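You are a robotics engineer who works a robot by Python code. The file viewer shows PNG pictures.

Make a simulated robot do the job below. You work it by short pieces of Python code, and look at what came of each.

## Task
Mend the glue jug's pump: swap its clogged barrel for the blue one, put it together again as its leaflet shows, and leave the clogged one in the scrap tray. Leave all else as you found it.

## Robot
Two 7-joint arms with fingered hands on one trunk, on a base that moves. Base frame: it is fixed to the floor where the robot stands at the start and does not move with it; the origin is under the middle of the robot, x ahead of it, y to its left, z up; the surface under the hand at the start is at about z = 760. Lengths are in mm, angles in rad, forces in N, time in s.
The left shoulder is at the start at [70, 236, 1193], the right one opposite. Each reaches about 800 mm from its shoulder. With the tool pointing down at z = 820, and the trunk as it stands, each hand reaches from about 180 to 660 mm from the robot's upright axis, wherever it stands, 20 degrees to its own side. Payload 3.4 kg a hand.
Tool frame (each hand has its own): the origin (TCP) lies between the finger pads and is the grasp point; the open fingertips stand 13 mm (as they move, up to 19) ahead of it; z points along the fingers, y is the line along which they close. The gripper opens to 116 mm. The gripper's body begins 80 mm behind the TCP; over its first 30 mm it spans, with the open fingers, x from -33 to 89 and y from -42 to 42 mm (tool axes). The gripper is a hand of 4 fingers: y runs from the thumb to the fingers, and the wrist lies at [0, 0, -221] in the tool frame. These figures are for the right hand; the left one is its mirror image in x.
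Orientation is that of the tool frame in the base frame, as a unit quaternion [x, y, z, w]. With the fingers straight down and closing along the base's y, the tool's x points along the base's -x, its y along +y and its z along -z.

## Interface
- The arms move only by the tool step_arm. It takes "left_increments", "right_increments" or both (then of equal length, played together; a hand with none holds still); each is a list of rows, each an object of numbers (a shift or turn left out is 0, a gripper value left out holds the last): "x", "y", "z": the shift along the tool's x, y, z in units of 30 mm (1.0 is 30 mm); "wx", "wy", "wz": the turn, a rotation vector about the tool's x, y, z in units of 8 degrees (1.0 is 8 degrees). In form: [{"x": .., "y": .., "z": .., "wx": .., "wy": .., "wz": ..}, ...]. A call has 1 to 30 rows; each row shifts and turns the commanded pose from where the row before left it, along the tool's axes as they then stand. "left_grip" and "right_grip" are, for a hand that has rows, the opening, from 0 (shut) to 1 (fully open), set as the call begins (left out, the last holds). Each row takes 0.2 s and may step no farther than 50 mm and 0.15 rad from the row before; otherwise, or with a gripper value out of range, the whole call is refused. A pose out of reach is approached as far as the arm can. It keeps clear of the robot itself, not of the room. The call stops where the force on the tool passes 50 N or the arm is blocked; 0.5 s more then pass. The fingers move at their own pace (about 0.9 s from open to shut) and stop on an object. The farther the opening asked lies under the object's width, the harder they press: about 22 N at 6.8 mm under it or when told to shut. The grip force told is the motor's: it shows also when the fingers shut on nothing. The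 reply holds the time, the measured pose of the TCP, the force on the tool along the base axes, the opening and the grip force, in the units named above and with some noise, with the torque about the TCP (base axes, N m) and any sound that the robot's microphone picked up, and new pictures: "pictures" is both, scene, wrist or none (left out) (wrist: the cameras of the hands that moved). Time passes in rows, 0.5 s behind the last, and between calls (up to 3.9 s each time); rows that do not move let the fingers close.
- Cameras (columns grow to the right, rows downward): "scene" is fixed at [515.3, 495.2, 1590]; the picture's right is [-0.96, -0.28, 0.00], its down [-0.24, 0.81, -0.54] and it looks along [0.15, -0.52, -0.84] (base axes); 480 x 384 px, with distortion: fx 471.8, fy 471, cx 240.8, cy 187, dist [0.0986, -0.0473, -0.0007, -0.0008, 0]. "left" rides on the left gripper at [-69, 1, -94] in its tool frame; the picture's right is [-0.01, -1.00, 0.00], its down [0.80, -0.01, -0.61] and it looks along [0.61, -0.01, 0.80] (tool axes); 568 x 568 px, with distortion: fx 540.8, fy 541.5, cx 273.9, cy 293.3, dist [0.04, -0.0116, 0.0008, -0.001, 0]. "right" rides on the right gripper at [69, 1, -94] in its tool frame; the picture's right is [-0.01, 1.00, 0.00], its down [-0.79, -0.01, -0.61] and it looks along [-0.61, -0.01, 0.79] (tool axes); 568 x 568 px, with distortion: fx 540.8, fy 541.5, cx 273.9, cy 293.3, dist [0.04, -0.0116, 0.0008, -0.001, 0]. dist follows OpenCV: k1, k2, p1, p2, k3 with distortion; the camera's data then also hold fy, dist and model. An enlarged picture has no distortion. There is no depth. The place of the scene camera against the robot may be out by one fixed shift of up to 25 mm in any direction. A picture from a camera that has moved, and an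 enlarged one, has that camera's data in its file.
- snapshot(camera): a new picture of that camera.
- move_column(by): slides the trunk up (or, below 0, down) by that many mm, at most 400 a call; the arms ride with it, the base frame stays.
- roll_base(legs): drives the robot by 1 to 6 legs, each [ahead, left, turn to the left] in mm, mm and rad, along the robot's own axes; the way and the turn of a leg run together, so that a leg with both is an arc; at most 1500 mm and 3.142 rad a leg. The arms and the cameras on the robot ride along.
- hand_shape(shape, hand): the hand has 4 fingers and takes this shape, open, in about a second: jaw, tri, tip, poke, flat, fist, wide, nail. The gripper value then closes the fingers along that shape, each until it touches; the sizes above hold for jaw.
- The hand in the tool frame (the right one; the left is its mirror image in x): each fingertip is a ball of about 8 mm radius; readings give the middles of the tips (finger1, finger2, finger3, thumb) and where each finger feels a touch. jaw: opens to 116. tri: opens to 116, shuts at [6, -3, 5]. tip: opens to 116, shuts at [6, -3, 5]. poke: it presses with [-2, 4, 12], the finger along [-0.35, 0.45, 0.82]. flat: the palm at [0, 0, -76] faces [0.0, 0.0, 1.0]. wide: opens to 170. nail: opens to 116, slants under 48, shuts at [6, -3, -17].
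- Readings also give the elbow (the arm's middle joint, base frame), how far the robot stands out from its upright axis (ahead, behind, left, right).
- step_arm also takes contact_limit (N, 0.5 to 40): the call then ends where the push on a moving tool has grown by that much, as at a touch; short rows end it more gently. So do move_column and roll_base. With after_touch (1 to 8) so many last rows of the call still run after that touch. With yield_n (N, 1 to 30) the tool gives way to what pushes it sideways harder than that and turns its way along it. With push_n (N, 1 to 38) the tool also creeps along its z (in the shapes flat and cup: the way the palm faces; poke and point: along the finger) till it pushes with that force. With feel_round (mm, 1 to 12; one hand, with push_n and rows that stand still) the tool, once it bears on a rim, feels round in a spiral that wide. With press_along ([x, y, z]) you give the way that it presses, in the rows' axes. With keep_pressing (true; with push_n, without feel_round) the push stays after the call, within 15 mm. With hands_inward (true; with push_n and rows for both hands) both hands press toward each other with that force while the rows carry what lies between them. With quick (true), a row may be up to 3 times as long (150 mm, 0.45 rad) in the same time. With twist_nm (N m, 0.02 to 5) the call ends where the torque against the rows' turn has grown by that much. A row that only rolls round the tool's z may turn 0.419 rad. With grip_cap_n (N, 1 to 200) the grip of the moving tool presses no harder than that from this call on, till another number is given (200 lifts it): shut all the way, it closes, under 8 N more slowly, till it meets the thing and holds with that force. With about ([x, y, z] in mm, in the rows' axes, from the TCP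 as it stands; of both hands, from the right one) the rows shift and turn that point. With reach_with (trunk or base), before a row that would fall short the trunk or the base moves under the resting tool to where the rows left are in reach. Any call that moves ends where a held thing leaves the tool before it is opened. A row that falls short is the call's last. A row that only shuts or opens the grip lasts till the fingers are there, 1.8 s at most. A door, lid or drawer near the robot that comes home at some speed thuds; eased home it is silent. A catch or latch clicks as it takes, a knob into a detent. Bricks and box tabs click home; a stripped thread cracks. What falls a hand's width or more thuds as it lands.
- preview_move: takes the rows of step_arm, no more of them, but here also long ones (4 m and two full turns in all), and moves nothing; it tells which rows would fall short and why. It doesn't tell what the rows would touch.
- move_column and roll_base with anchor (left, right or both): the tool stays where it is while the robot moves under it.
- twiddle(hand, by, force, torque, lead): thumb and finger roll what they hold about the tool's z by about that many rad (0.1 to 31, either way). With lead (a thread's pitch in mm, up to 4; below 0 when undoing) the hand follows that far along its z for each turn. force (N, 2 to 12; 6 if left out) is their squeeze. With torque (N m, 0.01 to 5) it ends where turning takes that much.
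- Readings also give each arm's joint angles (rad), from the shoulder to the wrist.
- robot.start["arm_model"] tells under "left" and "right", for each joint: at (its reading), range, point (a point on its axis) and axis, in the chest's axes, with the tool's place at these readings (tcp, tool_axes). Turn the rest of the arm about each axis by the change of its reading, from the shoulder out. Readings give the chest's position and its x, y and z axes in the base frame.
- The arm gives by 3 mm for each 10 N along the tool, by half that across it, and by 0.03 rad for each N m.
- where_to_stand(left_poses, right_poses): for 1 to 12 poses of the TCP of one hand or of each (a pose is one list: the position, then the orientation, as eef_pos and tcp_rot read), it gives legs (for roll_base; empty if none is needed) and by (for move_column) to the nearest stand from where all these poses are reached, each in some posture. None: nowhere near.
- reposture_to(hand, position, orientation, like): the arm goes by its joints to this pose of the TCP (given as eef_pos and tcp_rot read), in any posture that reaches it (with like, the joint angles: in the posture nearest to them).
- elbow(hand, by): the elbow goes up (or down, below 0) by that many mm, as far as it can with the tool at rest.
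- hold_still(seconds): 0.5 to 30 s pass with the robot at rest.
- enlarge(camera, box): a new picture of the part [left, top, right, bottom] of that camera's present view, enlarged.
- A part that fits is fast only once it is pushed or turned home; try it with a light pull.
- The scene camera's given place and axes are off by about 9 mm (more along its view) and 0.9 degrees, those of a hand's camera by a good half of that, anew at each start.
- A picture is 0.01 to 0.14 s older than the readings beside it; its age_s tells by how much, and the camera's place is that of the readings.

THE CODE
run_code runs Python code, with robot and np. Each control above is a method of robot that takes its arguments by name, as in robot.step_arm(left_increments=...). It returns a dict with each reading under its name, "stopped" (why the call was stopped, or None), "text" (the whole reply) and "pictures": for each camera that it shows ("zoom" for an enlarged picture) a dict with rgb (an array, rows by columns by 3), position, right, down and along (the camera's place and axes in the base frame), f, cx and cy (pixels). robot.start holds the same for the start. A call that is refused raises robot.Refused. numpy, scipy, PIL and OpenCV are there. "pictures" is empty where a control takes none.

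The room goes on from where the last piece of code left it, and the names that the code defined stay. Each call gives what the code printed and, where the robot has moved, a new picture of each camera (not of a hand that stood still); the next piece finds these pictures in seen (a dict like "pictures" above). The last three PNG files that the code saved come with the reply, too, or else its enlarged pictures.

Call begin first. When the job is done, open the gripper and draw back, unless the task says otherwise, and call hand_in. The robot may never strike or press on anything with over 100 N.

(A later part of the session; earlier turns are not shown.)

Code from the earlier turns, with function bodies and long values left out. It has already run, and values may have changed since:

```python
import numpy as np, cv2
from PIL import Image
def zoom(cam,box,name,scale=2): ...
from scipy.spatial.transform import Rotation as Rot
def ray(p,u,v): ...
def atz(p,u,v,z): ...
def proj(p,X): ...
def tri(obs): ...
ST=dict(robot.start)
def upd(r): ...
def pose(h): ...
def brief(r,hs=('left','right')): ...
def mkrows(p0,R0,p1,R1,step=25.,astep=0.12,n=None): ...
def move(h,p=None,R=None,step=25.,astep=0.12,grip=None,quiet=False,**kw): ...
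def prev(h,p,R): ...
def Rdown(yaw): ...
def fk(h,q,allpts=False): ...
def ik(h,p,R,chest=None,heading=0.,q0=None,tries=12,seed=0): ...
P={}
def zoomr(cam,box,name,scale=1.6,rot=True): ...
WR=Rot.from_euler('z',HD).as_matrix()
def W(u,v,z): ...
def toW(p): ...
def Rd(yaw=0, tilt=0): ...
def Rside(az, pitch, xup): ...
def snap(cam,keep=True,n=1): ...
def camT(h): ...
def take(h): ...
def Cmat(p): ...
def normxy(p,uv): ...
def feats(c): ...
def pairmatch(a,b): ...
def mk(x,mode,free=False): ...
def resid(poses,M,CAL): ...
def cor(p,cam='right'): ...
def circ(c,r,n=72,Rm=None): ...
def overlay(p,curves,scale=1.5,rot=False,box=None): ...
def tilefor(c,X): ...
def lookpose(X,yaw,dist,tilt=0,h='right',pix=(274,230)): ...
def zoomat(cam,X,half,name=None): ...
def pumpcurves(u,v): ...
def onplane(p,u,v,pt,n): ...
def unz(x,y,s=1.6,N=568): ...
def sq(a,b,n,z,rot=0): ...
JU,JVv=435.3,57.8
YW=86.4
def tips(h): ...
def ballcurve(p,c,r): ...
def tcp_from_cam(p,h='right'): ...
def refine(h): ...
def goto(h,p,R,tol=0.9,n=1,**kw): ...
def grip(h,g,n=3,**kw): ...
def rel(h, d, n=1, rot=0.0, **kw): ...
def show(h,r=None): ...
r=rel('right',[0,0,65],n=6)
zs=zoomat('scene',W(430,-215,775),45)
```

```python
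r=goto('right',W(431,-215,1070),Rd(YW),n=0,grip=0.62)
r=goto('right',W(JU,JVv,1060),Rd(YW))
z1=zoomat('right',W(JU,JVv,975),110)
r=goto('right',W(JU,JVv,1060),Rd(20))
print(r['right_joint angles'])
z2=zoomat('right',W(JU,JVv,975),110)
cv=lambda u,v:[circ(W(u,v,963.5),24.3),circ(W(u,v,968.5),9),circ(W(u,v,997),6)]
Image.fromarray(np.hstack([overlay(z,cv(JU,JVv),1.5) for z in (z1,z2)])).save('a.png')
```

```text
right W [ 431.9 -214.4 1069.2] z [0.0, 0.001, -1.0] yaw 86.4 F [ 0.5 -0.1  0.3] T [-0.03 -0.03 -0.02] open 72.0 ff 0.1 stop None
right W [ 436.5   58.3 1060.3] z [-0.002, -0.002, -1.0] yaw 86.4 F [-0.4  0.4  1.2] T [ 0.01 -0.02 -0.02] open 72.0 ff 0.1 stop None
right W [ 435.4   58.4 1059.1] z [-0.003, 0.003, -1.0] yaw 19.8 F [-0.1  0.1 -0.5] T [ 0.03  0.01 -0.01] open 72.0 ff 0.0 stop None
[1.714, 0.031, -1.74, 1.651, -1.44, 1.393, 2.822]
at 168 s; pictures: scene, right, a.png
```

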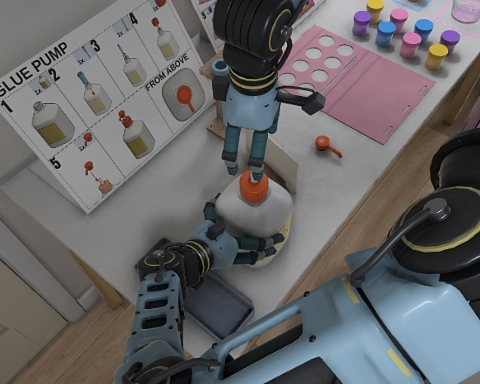

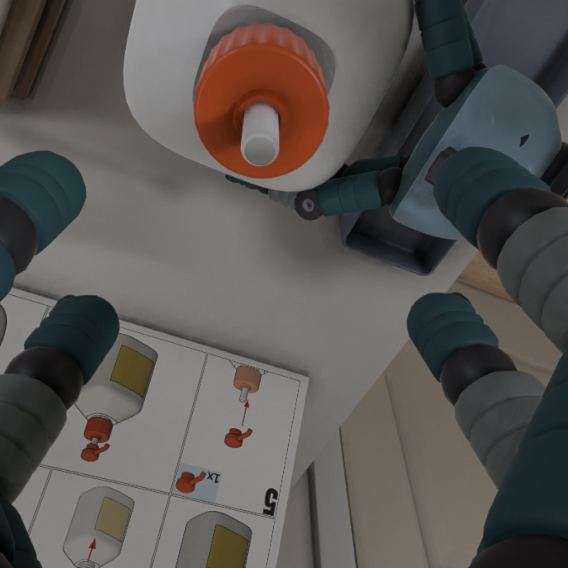

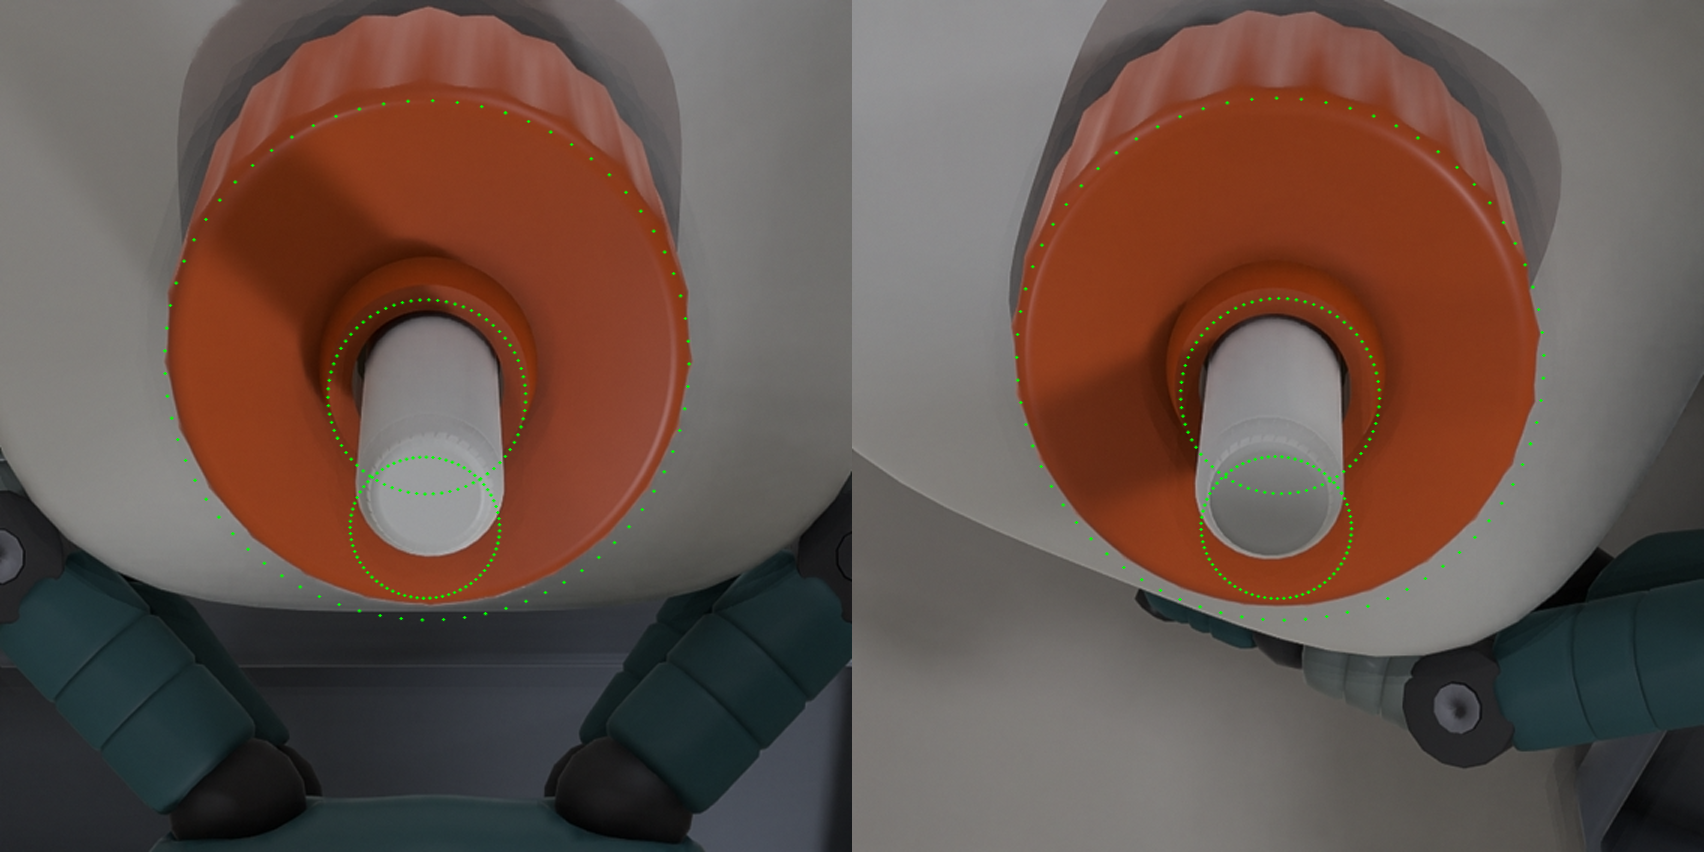

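```python
JU,JVv=435.1,57.5
r=goto('right',W(JU,JVv,1000),Rd(22),n=0)
r=goto('right',W(JU,JVv,951),Rd(22),contact_limit=4,step=8)
grip('right',0.0,n=8,grip_cap_n=6)
refine('right');show('right');print(ST['right_joint angles'])
zoom('scene',[215,135,305,225],'b.png')
```

```text
right W [ 436.2   56.3 1001.2] z [0.004, -0.003, -1.0] yaw 22.5 F [-0.4 -0.3  0.2] T [-0.02  0.    0.  ] open 72.0 ff 0.0 stop None
right W [434.6  57.2 950.5] z [-0.002, -0.0, -1.0] yaw 22.0 F [ 0.5 -0.2 -0.6] T [ 0.    0.02 -0.01] open 72.0 ff 0.0 stop None
right W [434.9  57.5 948.7] z [-0.002, -0.001, -1.0] yaw 22.0 F [-0.3 -1.1  0.2] T [-0.03 -0.01  0.  ] open 30.1 ff 6.1 stop None
   | right_touch: [[15.6, 18.9, 5.4], [-13.9, 17.8, 4.0], [-14.1, -18.3, 4.8], [15.5, -19.2, 5.1]]
  tips [[19.1, 24.4, 4.9], [-18.1, 22.2, 3.7], [-19.0, -22.0, 4.4], [18.6, -22.6, 4.5]]
right W [434.8  57.2 950.1] z [-0.002, -0.001, -1.0] yaw 22.0 F [-0.3 -1.1  0.2] T [-0.03 -0.01  0.  ] open 30.1 ff 6.1 stop None
   | right_touch: [[15.6, 18.9, 5.4], [-13.9, 17.8, 4.0], [-14.1, -18.3, 4.8], [15.5, -19.2, 5.1]]
[1.534, -0.026, -1.918, 1.56, -1.607, 1.225, 2.787]
at 176 s; pictures: scene, right, b.png
```

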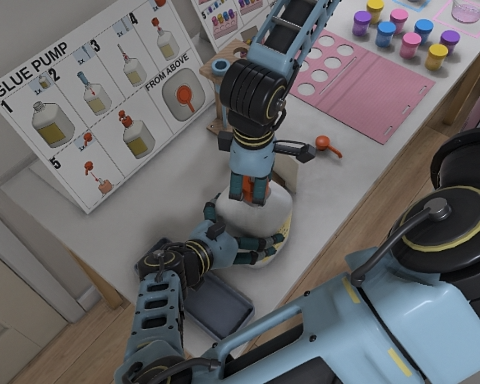

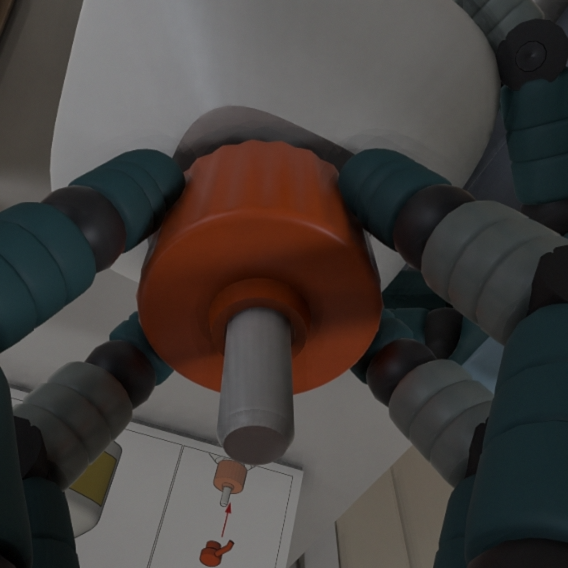

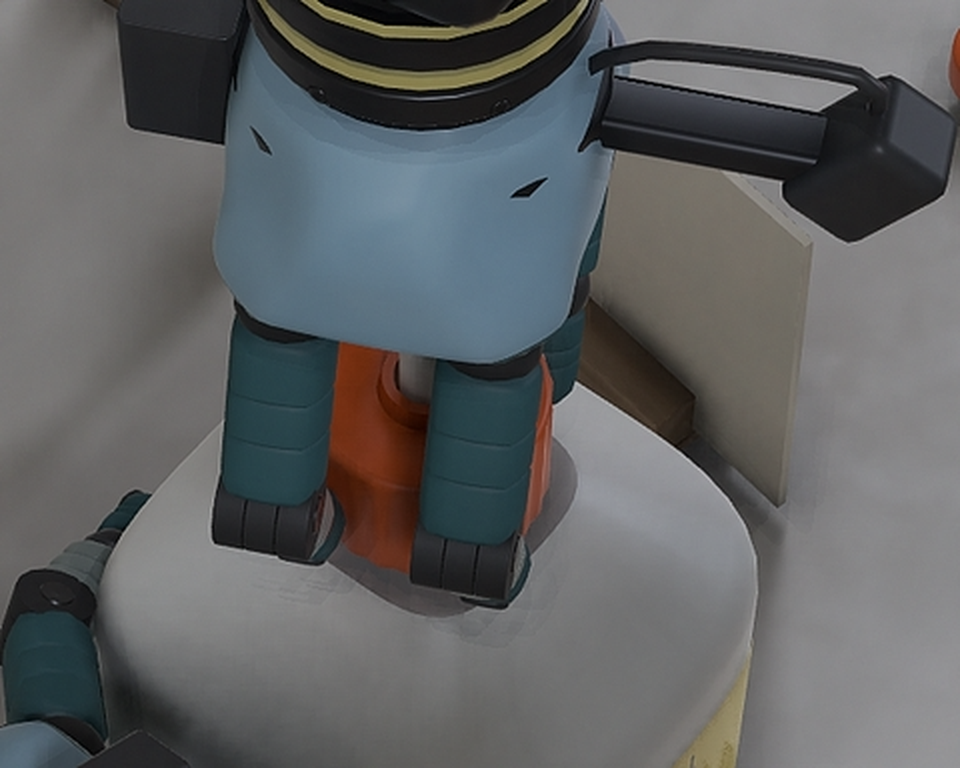

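```python
grip('right',0.0,n=3,grip_cap_n=18)
P['col0']=snap('right',False)
for i in range(4):
    r=rel('right',[0,0,0.05],n=3,rot=6)
    print('   left F',WR.T@r['left_wrist_force'],'T',WR.T@r['left_ft_torque'])
    if r['stopped']:break
zoom('scene',[195,135,315,255],'b.png')
```

```text
right W [435.7  56.3 949.3] z [0.0, 0.0, -1.0] yaw 22.2 F [-0.6 -2.4 -0.2] T [0.   0.   0.13] open 30.2 ff 18.1 stop None
   | right_touch: [[16.0, 19.6, 3.9], [-14.8, 17.3, 3.8], [-14.7, -17.5, 4.1], [17.4, -17.8, 4.2]]
  tips [[18.1, 22.7, 3.9], [-18.9, 21.5, 3.9], [-18.4, -20.9, 4.7], [18.4, -22.1, 3.6]]
right W [435.5  57.5 949.9] z [-0.001, 0.001, -1.0] yaw 27.0 F [1.4 1.  0.7] T [-0.02  0.   -0.41] open 29.5 ff 17.9 stop None
   | right_touch: [[16.3, 19.1, 4.1], [-15.2, 15.9, 3.8], [-15.1, -17.4, 3.6], [17.4, -17.2, 3.9]]
   left F [-2.68  1.28  0.2 ] T [ 0.1  -0.04  0.18]
right W [435.5  57.1 949.6] z [-0.003, -0.002, -1.0] yaw 33.2 F [1.3 0.6 0.8] T [ 0.01  0.   -0.39] open 29.6 ff 18.0 stop None
   | right_touch: [[16.1, 19.0, 4.2], [-15.0, 15.9, 4.3], [-15.3, -17.2, 4.2], [16.7, -18.1, 4.5]]
   left F [-2.75  1.47 -0.2 ] T [ 0.09 -0.    0.24]
right W [436.   56.8 950.3] z [-0.002, -0.002, -1.0] yaw 39.3 F [2.4 0.7 0.2] T [-0.01 -0.01 -0.24] open 30.2 ff 17.6 stop None
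   | right_touch: [[16.6, 19.5, 3.7], [-15.2, 16.3, 4.7], [-15.2, -17.1, 4.1], [15.7, -17.8, 4.4]]
   left F [-1.67  1.43 -0.7 ] T [0.06 0.   0.27]
right W [435.5  57.4 949.5] z [-0.002, -0.002, -1.0] yaw 45.7 F [ 3.3  0.3 -1.2] T [ 0.02  0.02 -0.13] open 30.3 ff 18.0 stop None
   | right_touch: [[16.2, 18.9, 4.1], [-15.1, 15.7, 4.2], [-14.4, -16.5, 4.1], [15.6, -19.2, 4.3]]
   left F [-2.39  0.75  0.5 ] T [0.06 0.01 0.27]
at 181 s; pictures: scene, right, b.png
```

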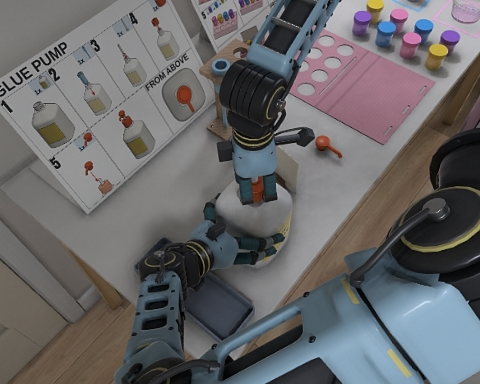

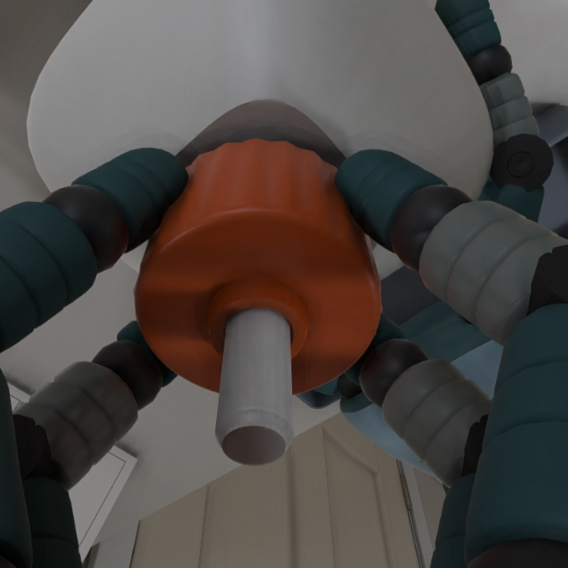

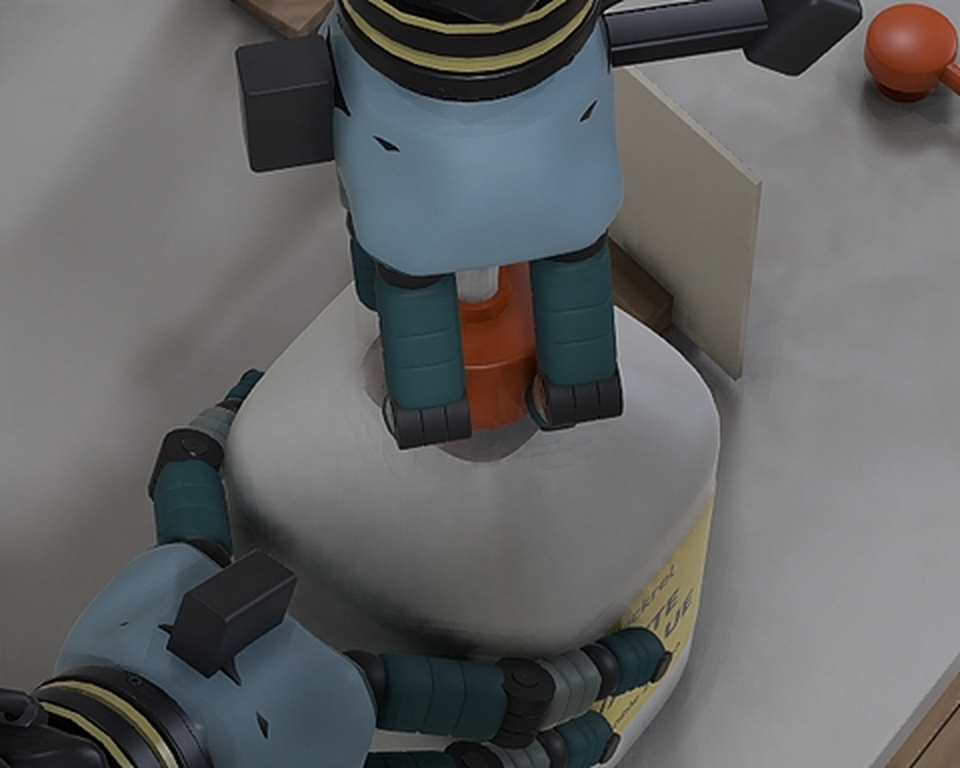

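```python
def Fw(h,r=None):
    r=r or ST
    return WR.T@np.array(r.get(h+'_mean force',r[h+'_wrist_force']))
def yawof(h='right'):
    Rw=WR.T@pose(h)[1];return np.degrees(np.arctan2(-Rw[1,0],-Rw[0,0]))
def turn(h,deg,d=(0,0,0),n=3,still=3,**kw):
    # roll about the tool's own z; deg>0 is anticlockwise from above
    p,R=pose(h);rows=[]
    for i in range(n):
        Ri=R@Rot.from_euler('z',-deg*i/n,degrees=True).as_matrix()
        t=Ri.T@WR@np.array(d,float)/n/30
        rows.append(dict(x=float(t[0]),y=float(t[1]),z=float(t[2]),wz=-deg/n/8))
    r=upd(robot.step_arm(**{h+'_increments':rows+[{}]*still},**kw));refine(h);return r
def line(r,h='right'):
    print('W',np.round(toW(pose(h)[0]),1),'yaw %.0f'%yawof(h),'F',np.round(Fw(h,r),1),'T',np.round(WR.T@r[h+'_ft_torque'],2),'j7',r[h+'_joint angles'][6],'op',r[h+'_opening'],r['stopped'] or '',[l for l in r['text'].split('\n') if 'heard' in l] or '')
grip('right',0.0,n=2,grip_cap_n=12)
F=Fw('right')
for i in range(10):
    d=[0.1*F[0],0.1*F[1],0.25+0.2*(F[2]+1.5)]
    r=turn('right',29,d,n=4);line(r);F=Fw('right',r)
    if r['stopped'] or np.abs(F).max()>9 or r['right_joint angles'][6]<-2.45:break
zoom('scene',[195,135,315,255],'b.png')
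```

```text
right W [434.8  57.  949.2] z [-0.001, -0.003, -1.0] yaw 45.7 F [ 2.2  0.4 -0.3] T [-0.04  0.04 -0.12] open 29.4 ff 12.3 stop None
   | right_touch: [[16.6, 19.3, 4.3], [-15.0, 17.2, 3.7], [-15.0, -18.7, 3.9], [15.9, -18.8, 4.8]]
  tips [[18.1, 22.7, 3.9], [-18.9, 20.8, 3.9], [-19.6, -21.0, 3.9], [18.9, -21.3, 5.9]]
W [435.2  58.3 951. ] yaw 75 F [-0.3 -2.1  0.1] T [ 0.02  0.02 -0.07] j7 1.866 op 30.0  
W [435.   58.2 951.5] yaw 104 F [-1.5  0.4 -0. ] T [-0.05  0.06  0.01] j7 1.36 op 29.7  
W [434.8  57.8 951.4] yaw 133 F [-2.9  1.1  0. ] T [-0.04  0.04 -0.07] j7 0.859 op 30.2  
W [434.4  58.5 951.1] yaw 162 F [-4.8 -1.1 -2.4] T [-0.05  0.01 -0.08] j7 0.346 op 30.1  
W [433.5  57.1 952.2] yaw -169 F [-5.4 -1.6 -2.5] T [ 0.01  0.04 -0.03] j7 -0.152 op 30.2  
W [433.3  56.3 951.6] yaw -140 F [-2.1 -2.8  0.1] T [-0.02 -0.03 -0.03] j7 -0.651 op 30.2  
W [433.6  55.5 952.5] yaw -111 F [-2.9 -5.6 -1.8] T [-0.01 -0.   -0.05] j7 -1.164 op 30.4  
W [434.2  55.8 952.3] yaw -82 F [-0.1 -3.8 -1.8] T [ 0.03  0.01 -0.02] j7 -1.67 op 30.4  
W [435.   55.7 952.3] yaw -53 F [ 2.7 -2.2 -0.1] T [ 0.02  0.01 -0.06] j7 -2.176 op 30.4  
W [435.7  55.  952.6] yaw -24 F [ 2.4 -2.1  0. ] T [ 0.04 -0.02 -0.05] j7 -2.691 op 30.4
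at 202 s; pictures: scene, right, b.png
```

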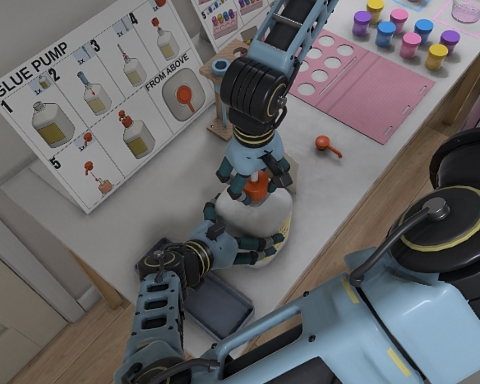

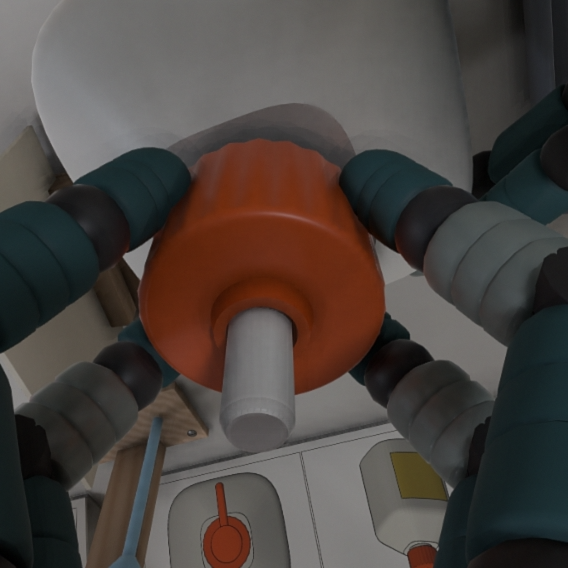

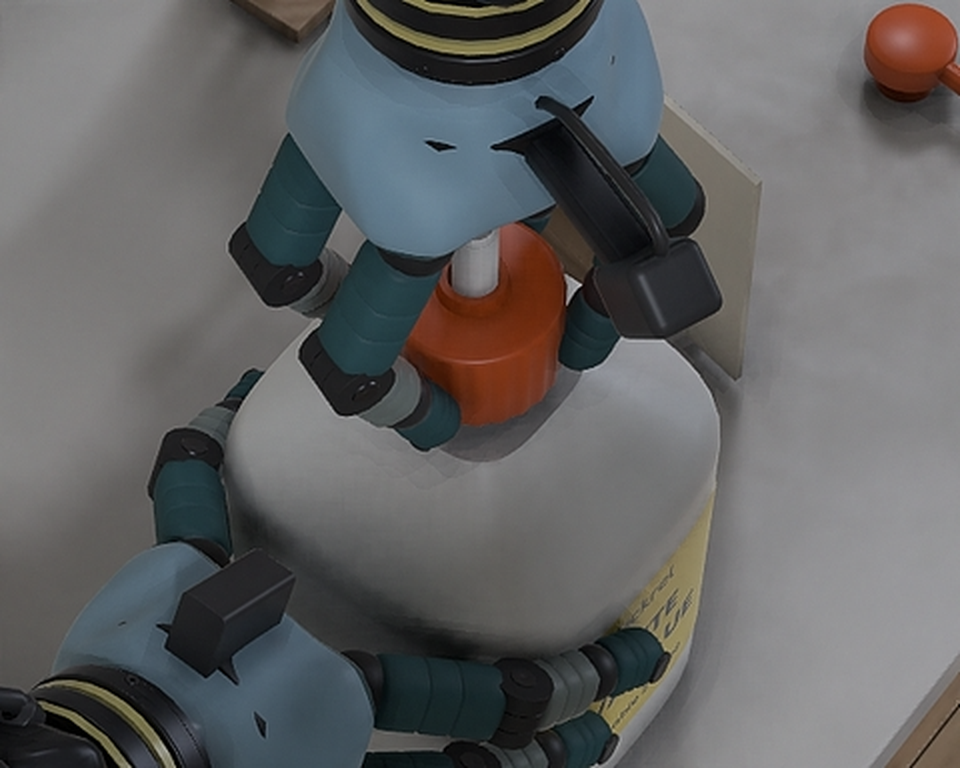

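```python
r=turn('right',0,[0.3,-0.3,2.0],n=3,contact_limit=6);line(r)
r=turn('right',0,[0,0,0],n=1);line(r)
```

```text
W [435.6  54.8 952.9] yaw -24 F [ 4.1 -0.5 -4.7] T [ 0.   -0.03 -0.06] j7 -2.688 op 30.4  
W [435.6  54.8 952.9] yaw -24 F [ 4.3 -0.6 -4.6] T [-0.01 -0.03 -0.08] j7 -2.688 op 30.4
at 205 s; pictures: scene
```

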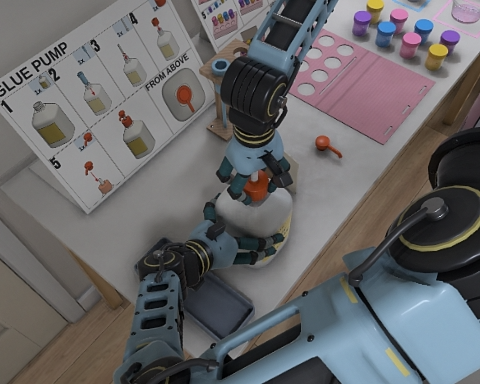

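```python
r=turn('right',0,[0.3,0,-1.7],n=2);line(r)
grip('right',0.55,n=4)
r=turn('right',-314,[0,0,0],n=18,still=1);line(r)
r=goto('right',W(434.6,56.8,953),Rd(22))
grip('right',0.0,n=8,grip_cap_n=6)
r=grip('right',0.0,n=3,grip_cap_n=12)
F=Fw('right');TOT=314;zp=toW(pose('right')[0])[2]
for i in range(11):
    d=[0.1*F[0],0.1*F[1],0.25+0.25*(F[2]+2.5)]
    r=turn('right',28.5,d,n=4);TOT+=28.5;line(r);F=Fw('right',r)
    if r['stopped'] or np.abs(F).max()>9 or r['right_joint angles'][6]<-2.45 or toW(pose('right')[0])[2]>zp+0.32*(i+1)+3.5:break
print(TOT)
zoom('scene',[195,135,315,255],'b.png')
```

```text
W [435.7  54.8 952.7] yaw -24 F [ 2.2 -1.6 -0.1] T [-0.02 -0.01 -0.04] j7 -2.691 op 30.4  
right W [434.5  56.  952.9] z [-0.002, 0.004, -1.0] yaw -24.1 F [ 0.8 -0.4 -0.4] T [0.01 0.01 0.02] open 63.0 ff 0.0 stop None
  tips [[19.3, 40.2, 4.5], [-18.8, 39.9, 3.7], [-19.7, -39.2, 4.4], [18.0, -39.6, 4.1]]
W [435.6  55.8 954.3] yaw 22 F [-0.3 -0.4 -0.3] T [ 0.01  0.01 -0.02] j7 2.8 op 63.0  
right W [435.   56.3 952.2] z [-0.001, -0.001, -1.0] yaw 21.9 F [-0.2  0.   0.5] T [0.02 0.01 0.03] open 63.0 ff 0.0 stop None
right W [435.3  56.4 951.4] z [-0.001, -0.003, -1.0] yaw 21.8 F [ 0.1 -0.   0.1] T [-0.05  0.    0.  ] open 30.8 ff 4.4 stop None
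   | right_touch: [[14.9, 18.6, 5.0], [-15.4, 19.1, 4.1], [-15.4, -19.1, 4.7], [15.3, -18.4, 5.2]]
  tips [[19.1, 24.0, 4.5], [-18.9, 22.7, 3.8], [-18.2, -24.0, 4.5], [19.1, -23.3, 5.4]]
right W [435.3  56.3 951.1] z [-0.001, -0.003, -1.0] yaw 21.8 F [-0.1 -0.4  0.1] T [-0.03 -0.01  0.05] open 31.0 ff 8.6 stop None
   | right_touch: [[15.2, 18.9, 3.6], [-15.5, 18.0, 4.2], [-14.6, -18.8, 4.1], [16.3, -17.5, 3.8]]
  tips [[19.2, 22.3, 3.5], [-18.9, 22.7, 3.8], [-18.8, -23.1, 3.8], [18.8, -22.3, 3.7]]
W [435.3  56.1 952.5] yaw 51 F [ 0.   2.9 -2.6] T [ 0.04  0.   -0.06] j7 2.297 op 29.7  
W [435.8  56.  952.7] yaw 79 F [-0.1  3.6 -3.2] T [ 0.01 -0.01 -0.03] j7 1.794 op 29.7  
W [434.8  56.5 952.4] yaw 107 F [-2.4 -0.5  0.1] T [ 0.01  0.06 -0.03] j7 1.299 op 30.3  
W [435.2  56.1 953.3] yaw 136 F [-0.3  1.8 -2.4] T [ 0.03 -0.01 -0.03] j7 0.805 op 30.0  
W [434.9  56.8 953.6] yaw 164 F [ 1.2 -0.4  0.1] T [0.01 0.03 0.02] j7 0.316 op 30.0  
W [434.3  57.2 954. ] yaw -167 F [ 1.6  0.5 -2.7] T [-0.05 -0.03 -0.04] j7 -0.18 op 29.7  
W [434.7  57.1 953.9] yaw -139 F [-0.7 -2.2 -3.1] T [-0.04  0.02 -0.06] j7 -0.684 op 29.7  
W [434.7  56.4 954.7] yaw -110 F [ 1.6 -0.6 -2.4] T [-0.02 -0.05 -0.05] j7 -1.182 op 29.7  
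W [433.9  56.8 955.1] yaw -82 F [ 2.  -0.3 -4.4] T [-0.03  0.02 -0.05] j7 -1.674 op 29.6  
W [434.5  56.  956.2] yaw -53 F [ 2.4 -0.5 -3.9] T [-0.04 -0.03  0.  ] j7 -2.178 op 29.5  
W [434.6  55.5 955.8] yaw -25 F [ 3.4  1.7 -4.2] T [ 0.02 -0.05 -0.03] j7 -2.669 op 29.3  
627.5
at 237 s; pictures: scene, b.png
```

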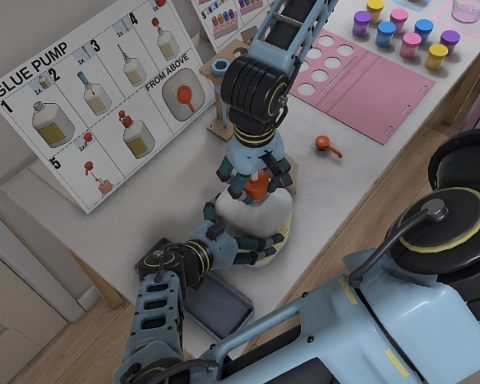

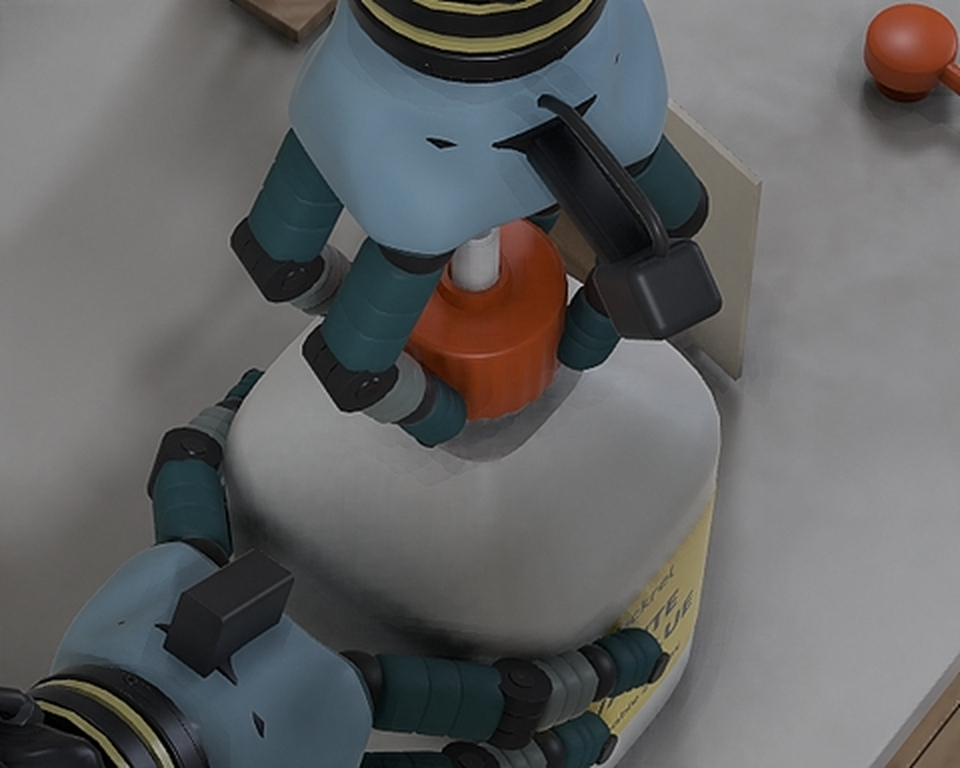

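```python
r=turn('right',0,[0.3,0,-1.3],n=2);line(r)
grip('right',0.55,n=4)
r=turn('right',-313.5,[0,0,0],n=18,still=1);line(r)
r=goto('right',W(434.8,56.5,956),Rd(22))
grip('right',0.0,n=8,grip_cap_n=6)
r=grip('right',0.0,n=3,grip_cap_n=12)
F=Fw('right');zp=toW(pose('right')[0])[2];free=0
for i in range(11):
    d=[0.1*F[0],0.1*F[1],0.25+0.25*(F[2]+2.5)]
    r=turn('right',28.5,d,n=4);TOT+=28.5;line(r);F=Fw('right',r)
    if r['stopped'] or np.abs(F).max()>9 or r['right_joint angles'][6]<-2.45 or toW(pose('right')[0])[2]>zp+0.32*(i+1)+2.5:break
print(TOT)
zoom('scene',[195,135,315,255],'b.png')
```

```text
W [434.2  55.6 955.8] yaw -25 F [ 0.6  2.3 -2.1] T [0.04 0.   0.01] j7 -2.67 op 29.1  
right W [433.6  55.1 955.1] z [-0.004, 0.0, -1.0] yaw -25.0 F [ 0.1  0.8 -0.3] T [ 0.03  0.01 -0.01] open 63.7 ff 0.1 stop None
  tips [[18.6, 40.9, 4.6], [-19.4, 40.0, 5.3], [-18.3, -40.3, 4.3], [18.9, -40.1, 5.1]]
W [434.7  56.5 954.7] yaw 21 F [ 0.2  0.2 -0.7] T [-0.   -0.02  0.  ] j7 2.801 op 63.7  
right W [435.4  56.3 956.3] z [0.003, -0.003, -1.0] yaw 22.1 F [-0.4  0.5  0.7] T [-0.    0.01 -0.03] open 63.7 ff 0.0 stop None
right W [435.2  56.2 954.6] z [0.001, -0.004, -1.0] yaw 22.1 F [ 0.1 -0.4 -0.1] T [-0.02  0.05  0.  ] open 30.4 ff 4.4 stop None
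   | right_touch: [[14.3, 19.5, 3.4], [-13.4, 19.5, 4.3], [-14.1, -18.7, 5.2], [15.7, -18.6, 4.6]]
  tips [[19.2, 24.3, 3.0], [-18.8, 23.1, 4.1], [-19.3, -22.6, 4.7], [18.7, -22.8, 5.5]]
right W [436.3  55.9 955.3] z [0.003, -0.001, -1.0] yaw 22.1 F [ 0.4 -0.9  0.1] T [0.   0.   0.02] open 30.6 ff 8.9 stop None
   | right_touch: [[14.6, 19.4, 4.0], [-15.3, 18.1, 4.0], [-15.1, -18.2, 4.8], [15.2, -18.6, 3.5]]
  tips [[19.2, 24.3, 3.0], [-19.0, 21.7, 3.5], [-18.5, -22.3, 3.4], [18.5, -22.5, 3.9]]
W [435.5  56.4 956. ] yaw 51 F [ 1.2 -0.1  0.1] T [-0.03 -0.03 -0.04] j7 2.292 op 30.7  
W [436.3  57.3 955.5] yaw 79 F [-1.7 -0.6 -0. ] T [-0.04  0.04  0.01] j7 1.798 op 29.5  
W [435.8  57.  956.2] yaw 107 F [-1.6  0.6 -0.7] T [-0.02  0.08 -0.05] j7 1.302 op 29.8  
W [435.   56.2 956.4] yaw 136 F [-1.3  2.  -3.2] T [ 0.04  0.01 -0.03] j7 0.803 op 29.4  
W [434.9  56.3 956.8] yaw 165 F [ 0.6 -0.8 -3. ] T [ 0.03 -0.03 -0.04] j7 0.309 op 29.6  
W [434.   56.9 956.8] yaw -167 F [-1.2 -2.7 -2.8] T [ 0.02  0.02 -0.05] j7 -0.185 op 29.2  
W [434.3  56.5 956.8] yaw -139 F [-1.1 -3.3 -1.1] T [ 0.04  0.04 -0.04] j7 -0.686 op 29.2  
W [433.5  57.2 957. ] yaw -110 F [ 1.2 -2.3 -2.8] T [ 0.02  0.02 -0.05] j7 -1.176 op 29.2  
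W [433.6  56.2 957.2] yaw -82 F [ 1.7 -1.4 -3.3] T [ 0.03  0.01 -0.07] j7 -1.674 op 29.3  
W [433.8  56.  958.7] yaw -53 F [ 3.  -3.2 -3.6] T [ 0.03 -0.04 -0.04] j7 -2.171 op 29.3  
W [434.5  55.5 957.6] yaw -25 F [-0.3 -2.1 -3.9] T [-0.    0.04 -0.04] j7 -2.677 op 29.3  
941.0
at 272 s; pictures: scene, b.png
```

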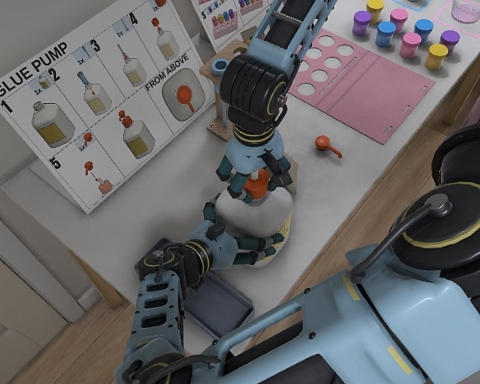

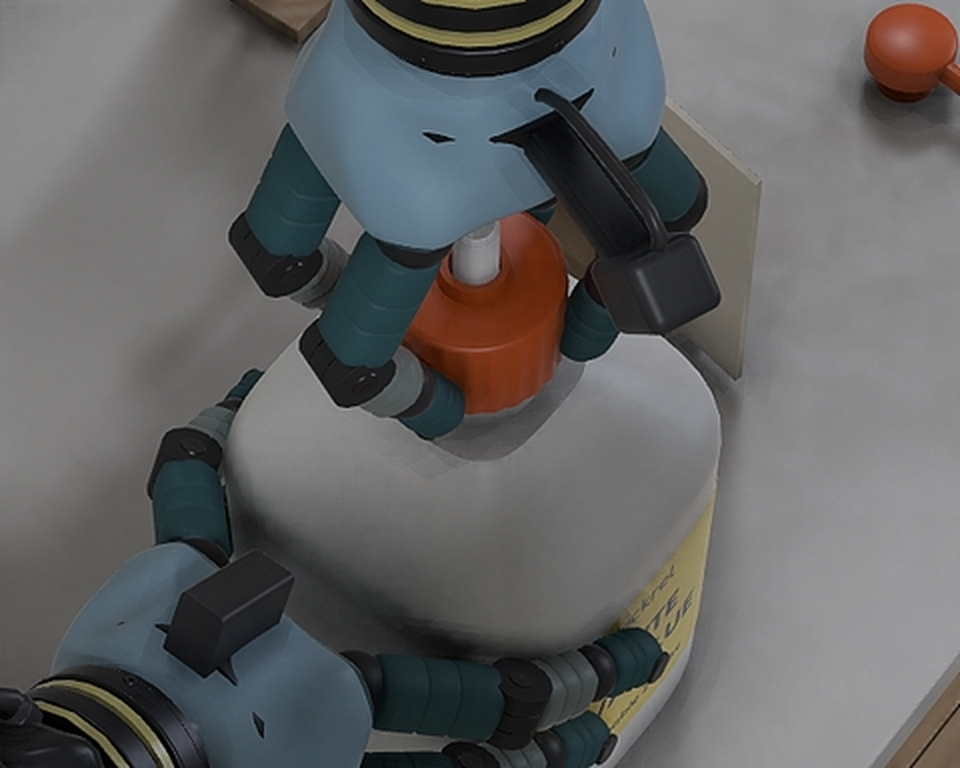

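```python
r=turn('right',0,[0,-0.2,-1.3],n=2);line(r)
grip('right',0.55,n=4)
r=turn('right',-313.5,[0,0,0],n=18,still=1);line(r)
r=goto('right',W(434.8,56.5,958.5),Rd(22))
P['col3']=snap('right',False)
grip('right',0.0,n=8,grip_cap_n=6)
r=grip('right',0.0,n=3,grip_cap_n=12)
F=Fw('right');zp=toW(pose('right')[0])[2];free=0
for i in range(11):
    d=[0.1*F[0],0.1*F[1],0.25+0.25*(F[2]+2.5)]
    r=turn('right',28.5,d,n=4);TOT+=28.5;line(r);F=Fw('right',r)
    if r['stopped'] or np.abs(F).max()>9 or r['right_joint angles'][6]<-2.45 or toW(pose('right')[0])[2]>zp+0.27*(i+1)+2.2:break
print(TOT)
zoom('scene',[195,135,315,255],'b.png')
```

```text
W [434.   55.3 957.8] yaw -25 F [ 1.9 -1.   1.1] T [ 0.03  0.   -0.01] j7 -2.674 op 30.1  
right W [434.3  56.1 957.5] z [0.002, -0.006, -1.0] yaw -24.6 F [ 0.7 -0.4  0.5] T [-0.   -0.02  0.01] open 64.2 ff 0.1 stop None
  tips [[19.0, 40.5, 3.6], [-19.0, 39.8, 5.0], [-19.4, -39.1, 6.1], [18.3, -40.1, 5.2]]
W [434.   55.1 958.2] yaw 22 F [-0.8 -1.3  0.1] T [0.02 0.02 0.04] j7 2.8 op 64.2  
right W [436.   57.7 957.8] z [0.002, 0.004, -1.0] yaw 21.8 F [0.3 0.  0. ] T [-0.   -0.02  0.02] open 64.2 ff 0.0 stop None
right W [436.7  57.6 956.7] z [0.002, 0.005, -1.0] yaw 21.8 F [-0.1 -0.3  0.2] T [ 0.02 -0.02  0.02] open 31.1 ff 4.2 stop None
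   | right_touch: [[14.9, 20.4, 5.1], [-14.3, 17.1, 4.8], [-13.7, -17.0, 5.2], [15.6, -20.5, 5.5]]
  tips [[19.4, 25.0, 4.5], [-18.7, 21.1, 5.3], [-18.5, -22.1, 5.1], [19.5, -24.9, 4.5]]
right W [436.7  57.5 956.5] z [0.002, 0.005, -1.0] yaw 21.8 F [ 0.3 -0.3 -0.1] T [0.07 0.01 0.06] open 31.3 ff 8.7 stop None
   | right_touch: [[15.1, 20.1, 5.3], [-14.0, 16.6, 3.7], [-14.8, -17.3, 4.9], [16.2, -20.3, 4.2]]
  tips [[18.7, 23.3, 5.5], [-18.7, 21.1, 5.3], [-19.1, -20.8, 4.9], [19.9, -23.9, 4.1]]
W [436.2  57.6 957.8] yaw 51 F [-0.7  2.7  0.2] T [ 0.05  0.03 -0.06] j7 2.281 op 30.6  
W [435.7  57.9 958.4] yaw 79 F [-1.6  1.4 -0.5] T [ 0.01  0.08 -0.06] j7 1.792 op 30.8  
W [433.7  57.9 958.5] yaw 107 F [-3.3  0.9 -3. ] T [-0.01  0.05 -0.04] j7 1.3 op 30.7  
W [434.1  58.  958.3] yaw 136 F [-3.3  0.3 -3. ] T [-0.08  0.06 -0.07] j7 0.806 op 30.7  
W [433.1  56.5 958.7] yaw 164 F [-4.9 -2.  -0.7] T [-0.1   0.03 -0.06] j7 0.311 op 30.6  
W [434.4  55.9 961.4] yaw -167 F [-3.5 -3.1 -0.5] T [-0.03  0.01 -0.03] j7 -0.187 op 30.7  
1112.0
at 293 s; pictures: scene, right, b.png
```

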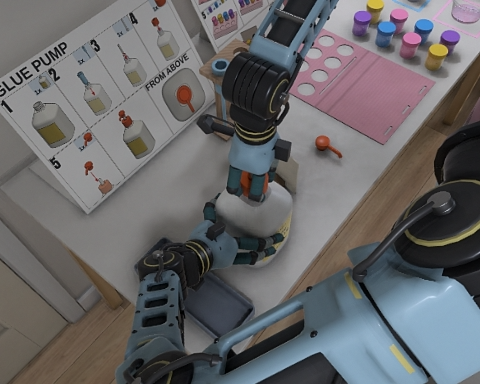

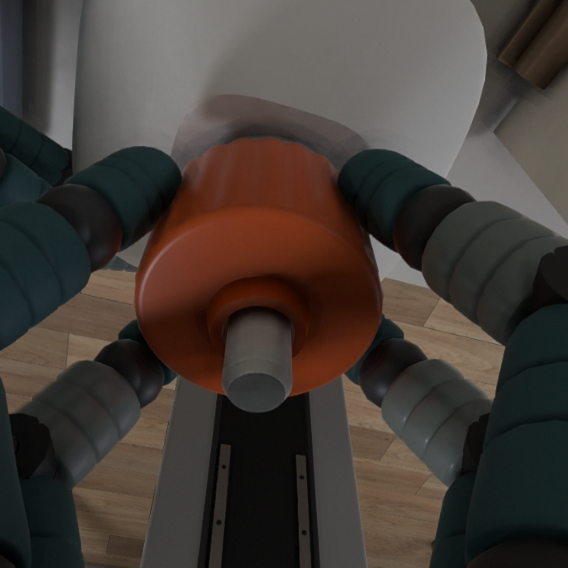

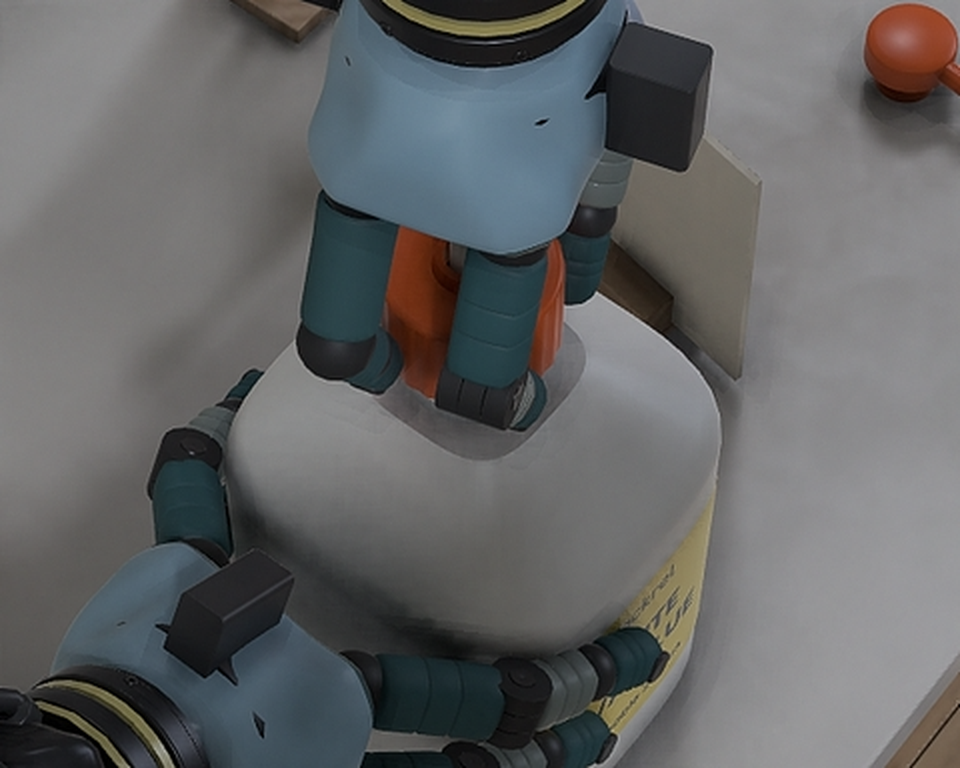

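```python
r=turn('right',0,[-0.6,-0.6,2],n=2,contact_limit=6);line(r);F=Fw('right',r)
for i in range(4):
    r=turn('right',0,[0.12*F[0],0.12*F[1],4],n=3,contact_limit=6);line(r);F=Fw('right',r)
    if r['stopped'] or F[2]<-4:break
zoom('scene',[195,125,315,245],'b.png')
```

```text
W [433.7  56.7 963.7] yaw -167 F [-1.2 -2.  -0.2] T [-0.02 -0.01  0.01] j7 -0.182 op 30.8  
W [434.4  56.7 967.2] yaw -167 F [-0.1 -0.  -0.3] T [0.03 0.02 0.  ] j7 -0.18 op 31.8  
W [434.2  57.1 972. ] yaw -167 F [-0.   0.2 -0.3] T [-0.01 -0.    0.  ] j7 -0.18 op 31.8  
W [433.8  56.4 975.5] yaw -167 F [ 0.1 -0.2 -0.3] T [0.01 0.03 0.01] j7 -0.176 op 31.8  
W [433.6  56.1 978.6] yaw -167 F [ 0.1  0.3 -0.5] T [-0.02 -0.01  0.02] j7 -0.175 op 31.4
at 300 s; pictures: scene, right, b.png
```

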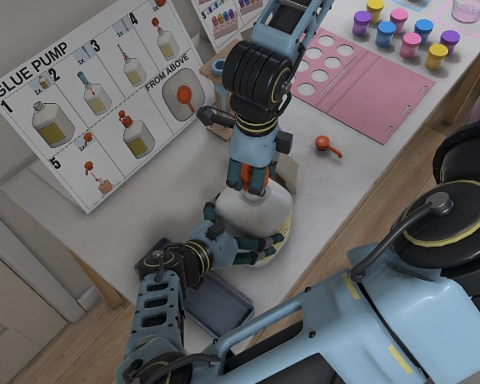

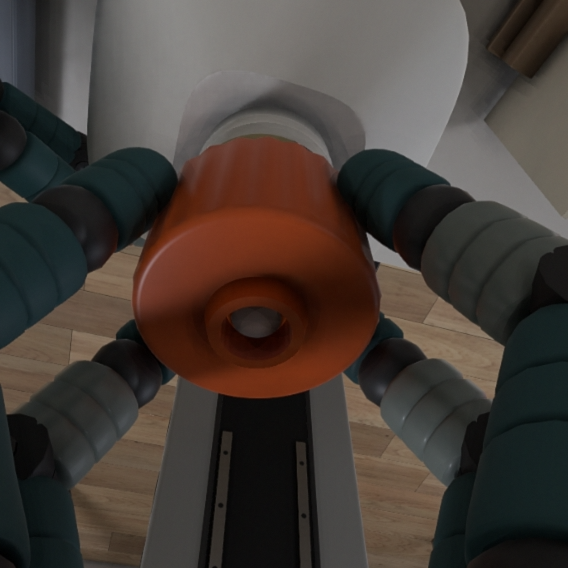

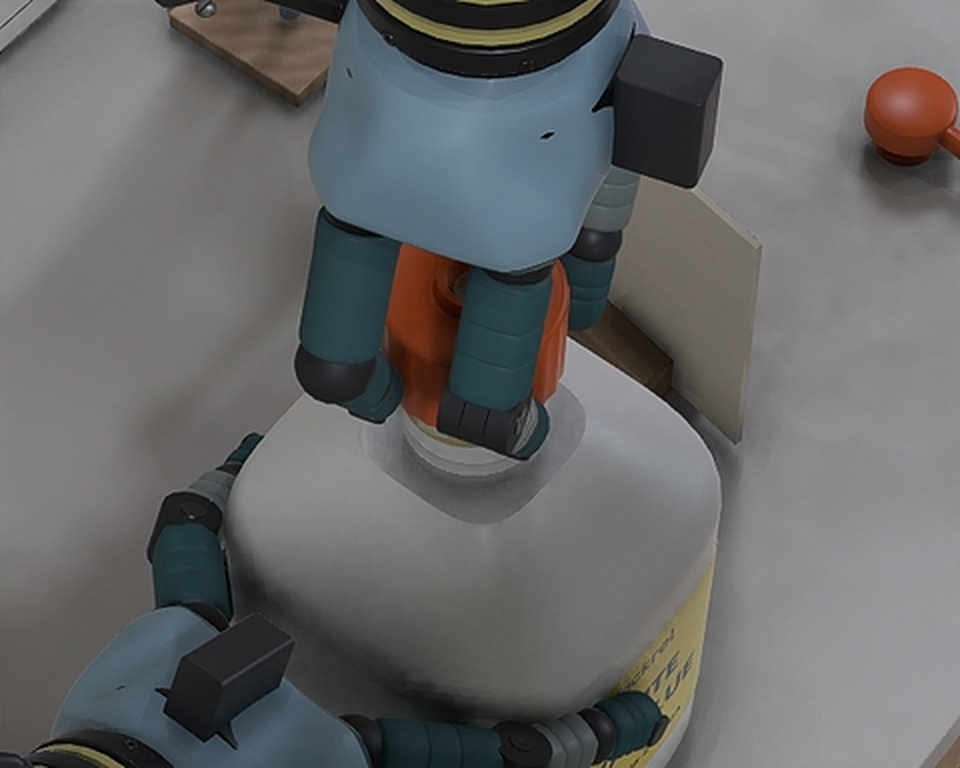

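```python
r=rel('right',[0,0,45],n=9,contact_limit=5)
r=rel('right',[0,0,30],n=3)
r=turn('right',-106.6,n=8,still=0);line(r)
r=goto('right',W(520,-215,1050),Rd(YW),n=0)
r=goto('right',W(520,-215,795),Rd(YW))
r=rel('right',[0,0,-22],n=22,contact_limit=2.5)
zs=zoomat('scene',W(490,-215,775),55);Image.fromarray(zs['rgb']).resize((960,768),Image.LANCZOS).save('a.png')
zoom('scene',[222,155,287,215],'b.png')
```

```text
right W [ 433.3   56.4 1024.1] z [0.002, 0.006, -1.0] yaw -167.2 F [0.6 1.  0.8] T [-0.    0.01 -0.01] open 31.5 ff 8.7 stop None
   | right_touch: [[14.7, 20.1, 3.4], [-14.7, 14.9, 4.5], [-14.7, -16.3, 4.2], [16.3, -20.4, 4.3]]
right W [ 433.2   55.6 1053.3] z [0.002, 0.007, -1.0] yaw -167.2 F [ 0.  -0.1 -0.3] T [0.02 0.04 0.  ] open 31.5 ff 7.7 stop None
   | right_touch: [[14.4, 20.2, 3.9], [-14.8, 16.2, 3.8], [-15.5, -16.8, 4.6], [16.1, -20.1, 4.6]]
W [ 433.2   55.7 1054.5] yaw 86 F [-0.3  0.6 -0.4] T [ 0.03  0.01 -0.01] j7 1.672 op 31.4  
right W [ 520.2 -216.6 1049.3] z [0.004, 0.001, -1.0] yaw 86.2 F [-0.3 -0.5  0.4] T [-0.01 -0.01 -0.04] open 31.3 ff 11.5 stop None
   | right_touch: [[14.2, 18.4, 3.9], [-14.8, 15.9, 4.1], [-15.0, -16.7, 3.9], [15.9, -19.2, 4.0]]
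right W [ 520.  -215.9  794.2] z [0.003, 0.002, -1.0] yaw 86.3 F [-0.6  0.1 -0.2] T [-0.   -0.02 -0.01] open 31.8 ff 12.0 stop None
   | right_touch: [[15.4, 19.3, 4.7], [-14.6, 16.6, 4.5], [-15.0, -16.4, 3.4], [15.9, -19.3, 4.6]]
right W [ 518.4 -214.9  774.4] z [0.002, 0.002, -1.0] yaw 86.3 F [ 0.3 -0.3 -0.4] T [-0.05 -0.05  0.02] open 31.9 ff 12.1 stop stopped in row 22 (right hand): the force on the tool changed by as much as was asked; the commanded pose now lies on the row's line, as far along as the tool got
   | right_touch: [[14.5, 20.0, 4.0], [-14.8, 16.6, 4.3], [-14.8, -16.8, 4.5], [15.7, -19.9, 3.8]]
   | stopped in row 22 (right hand): the force on the tool changed by as much as was asked; the commanded pose now lies on the row's line, as far along as the tool got
at 318 s; pictures: scene, right, a.png, b.png
```

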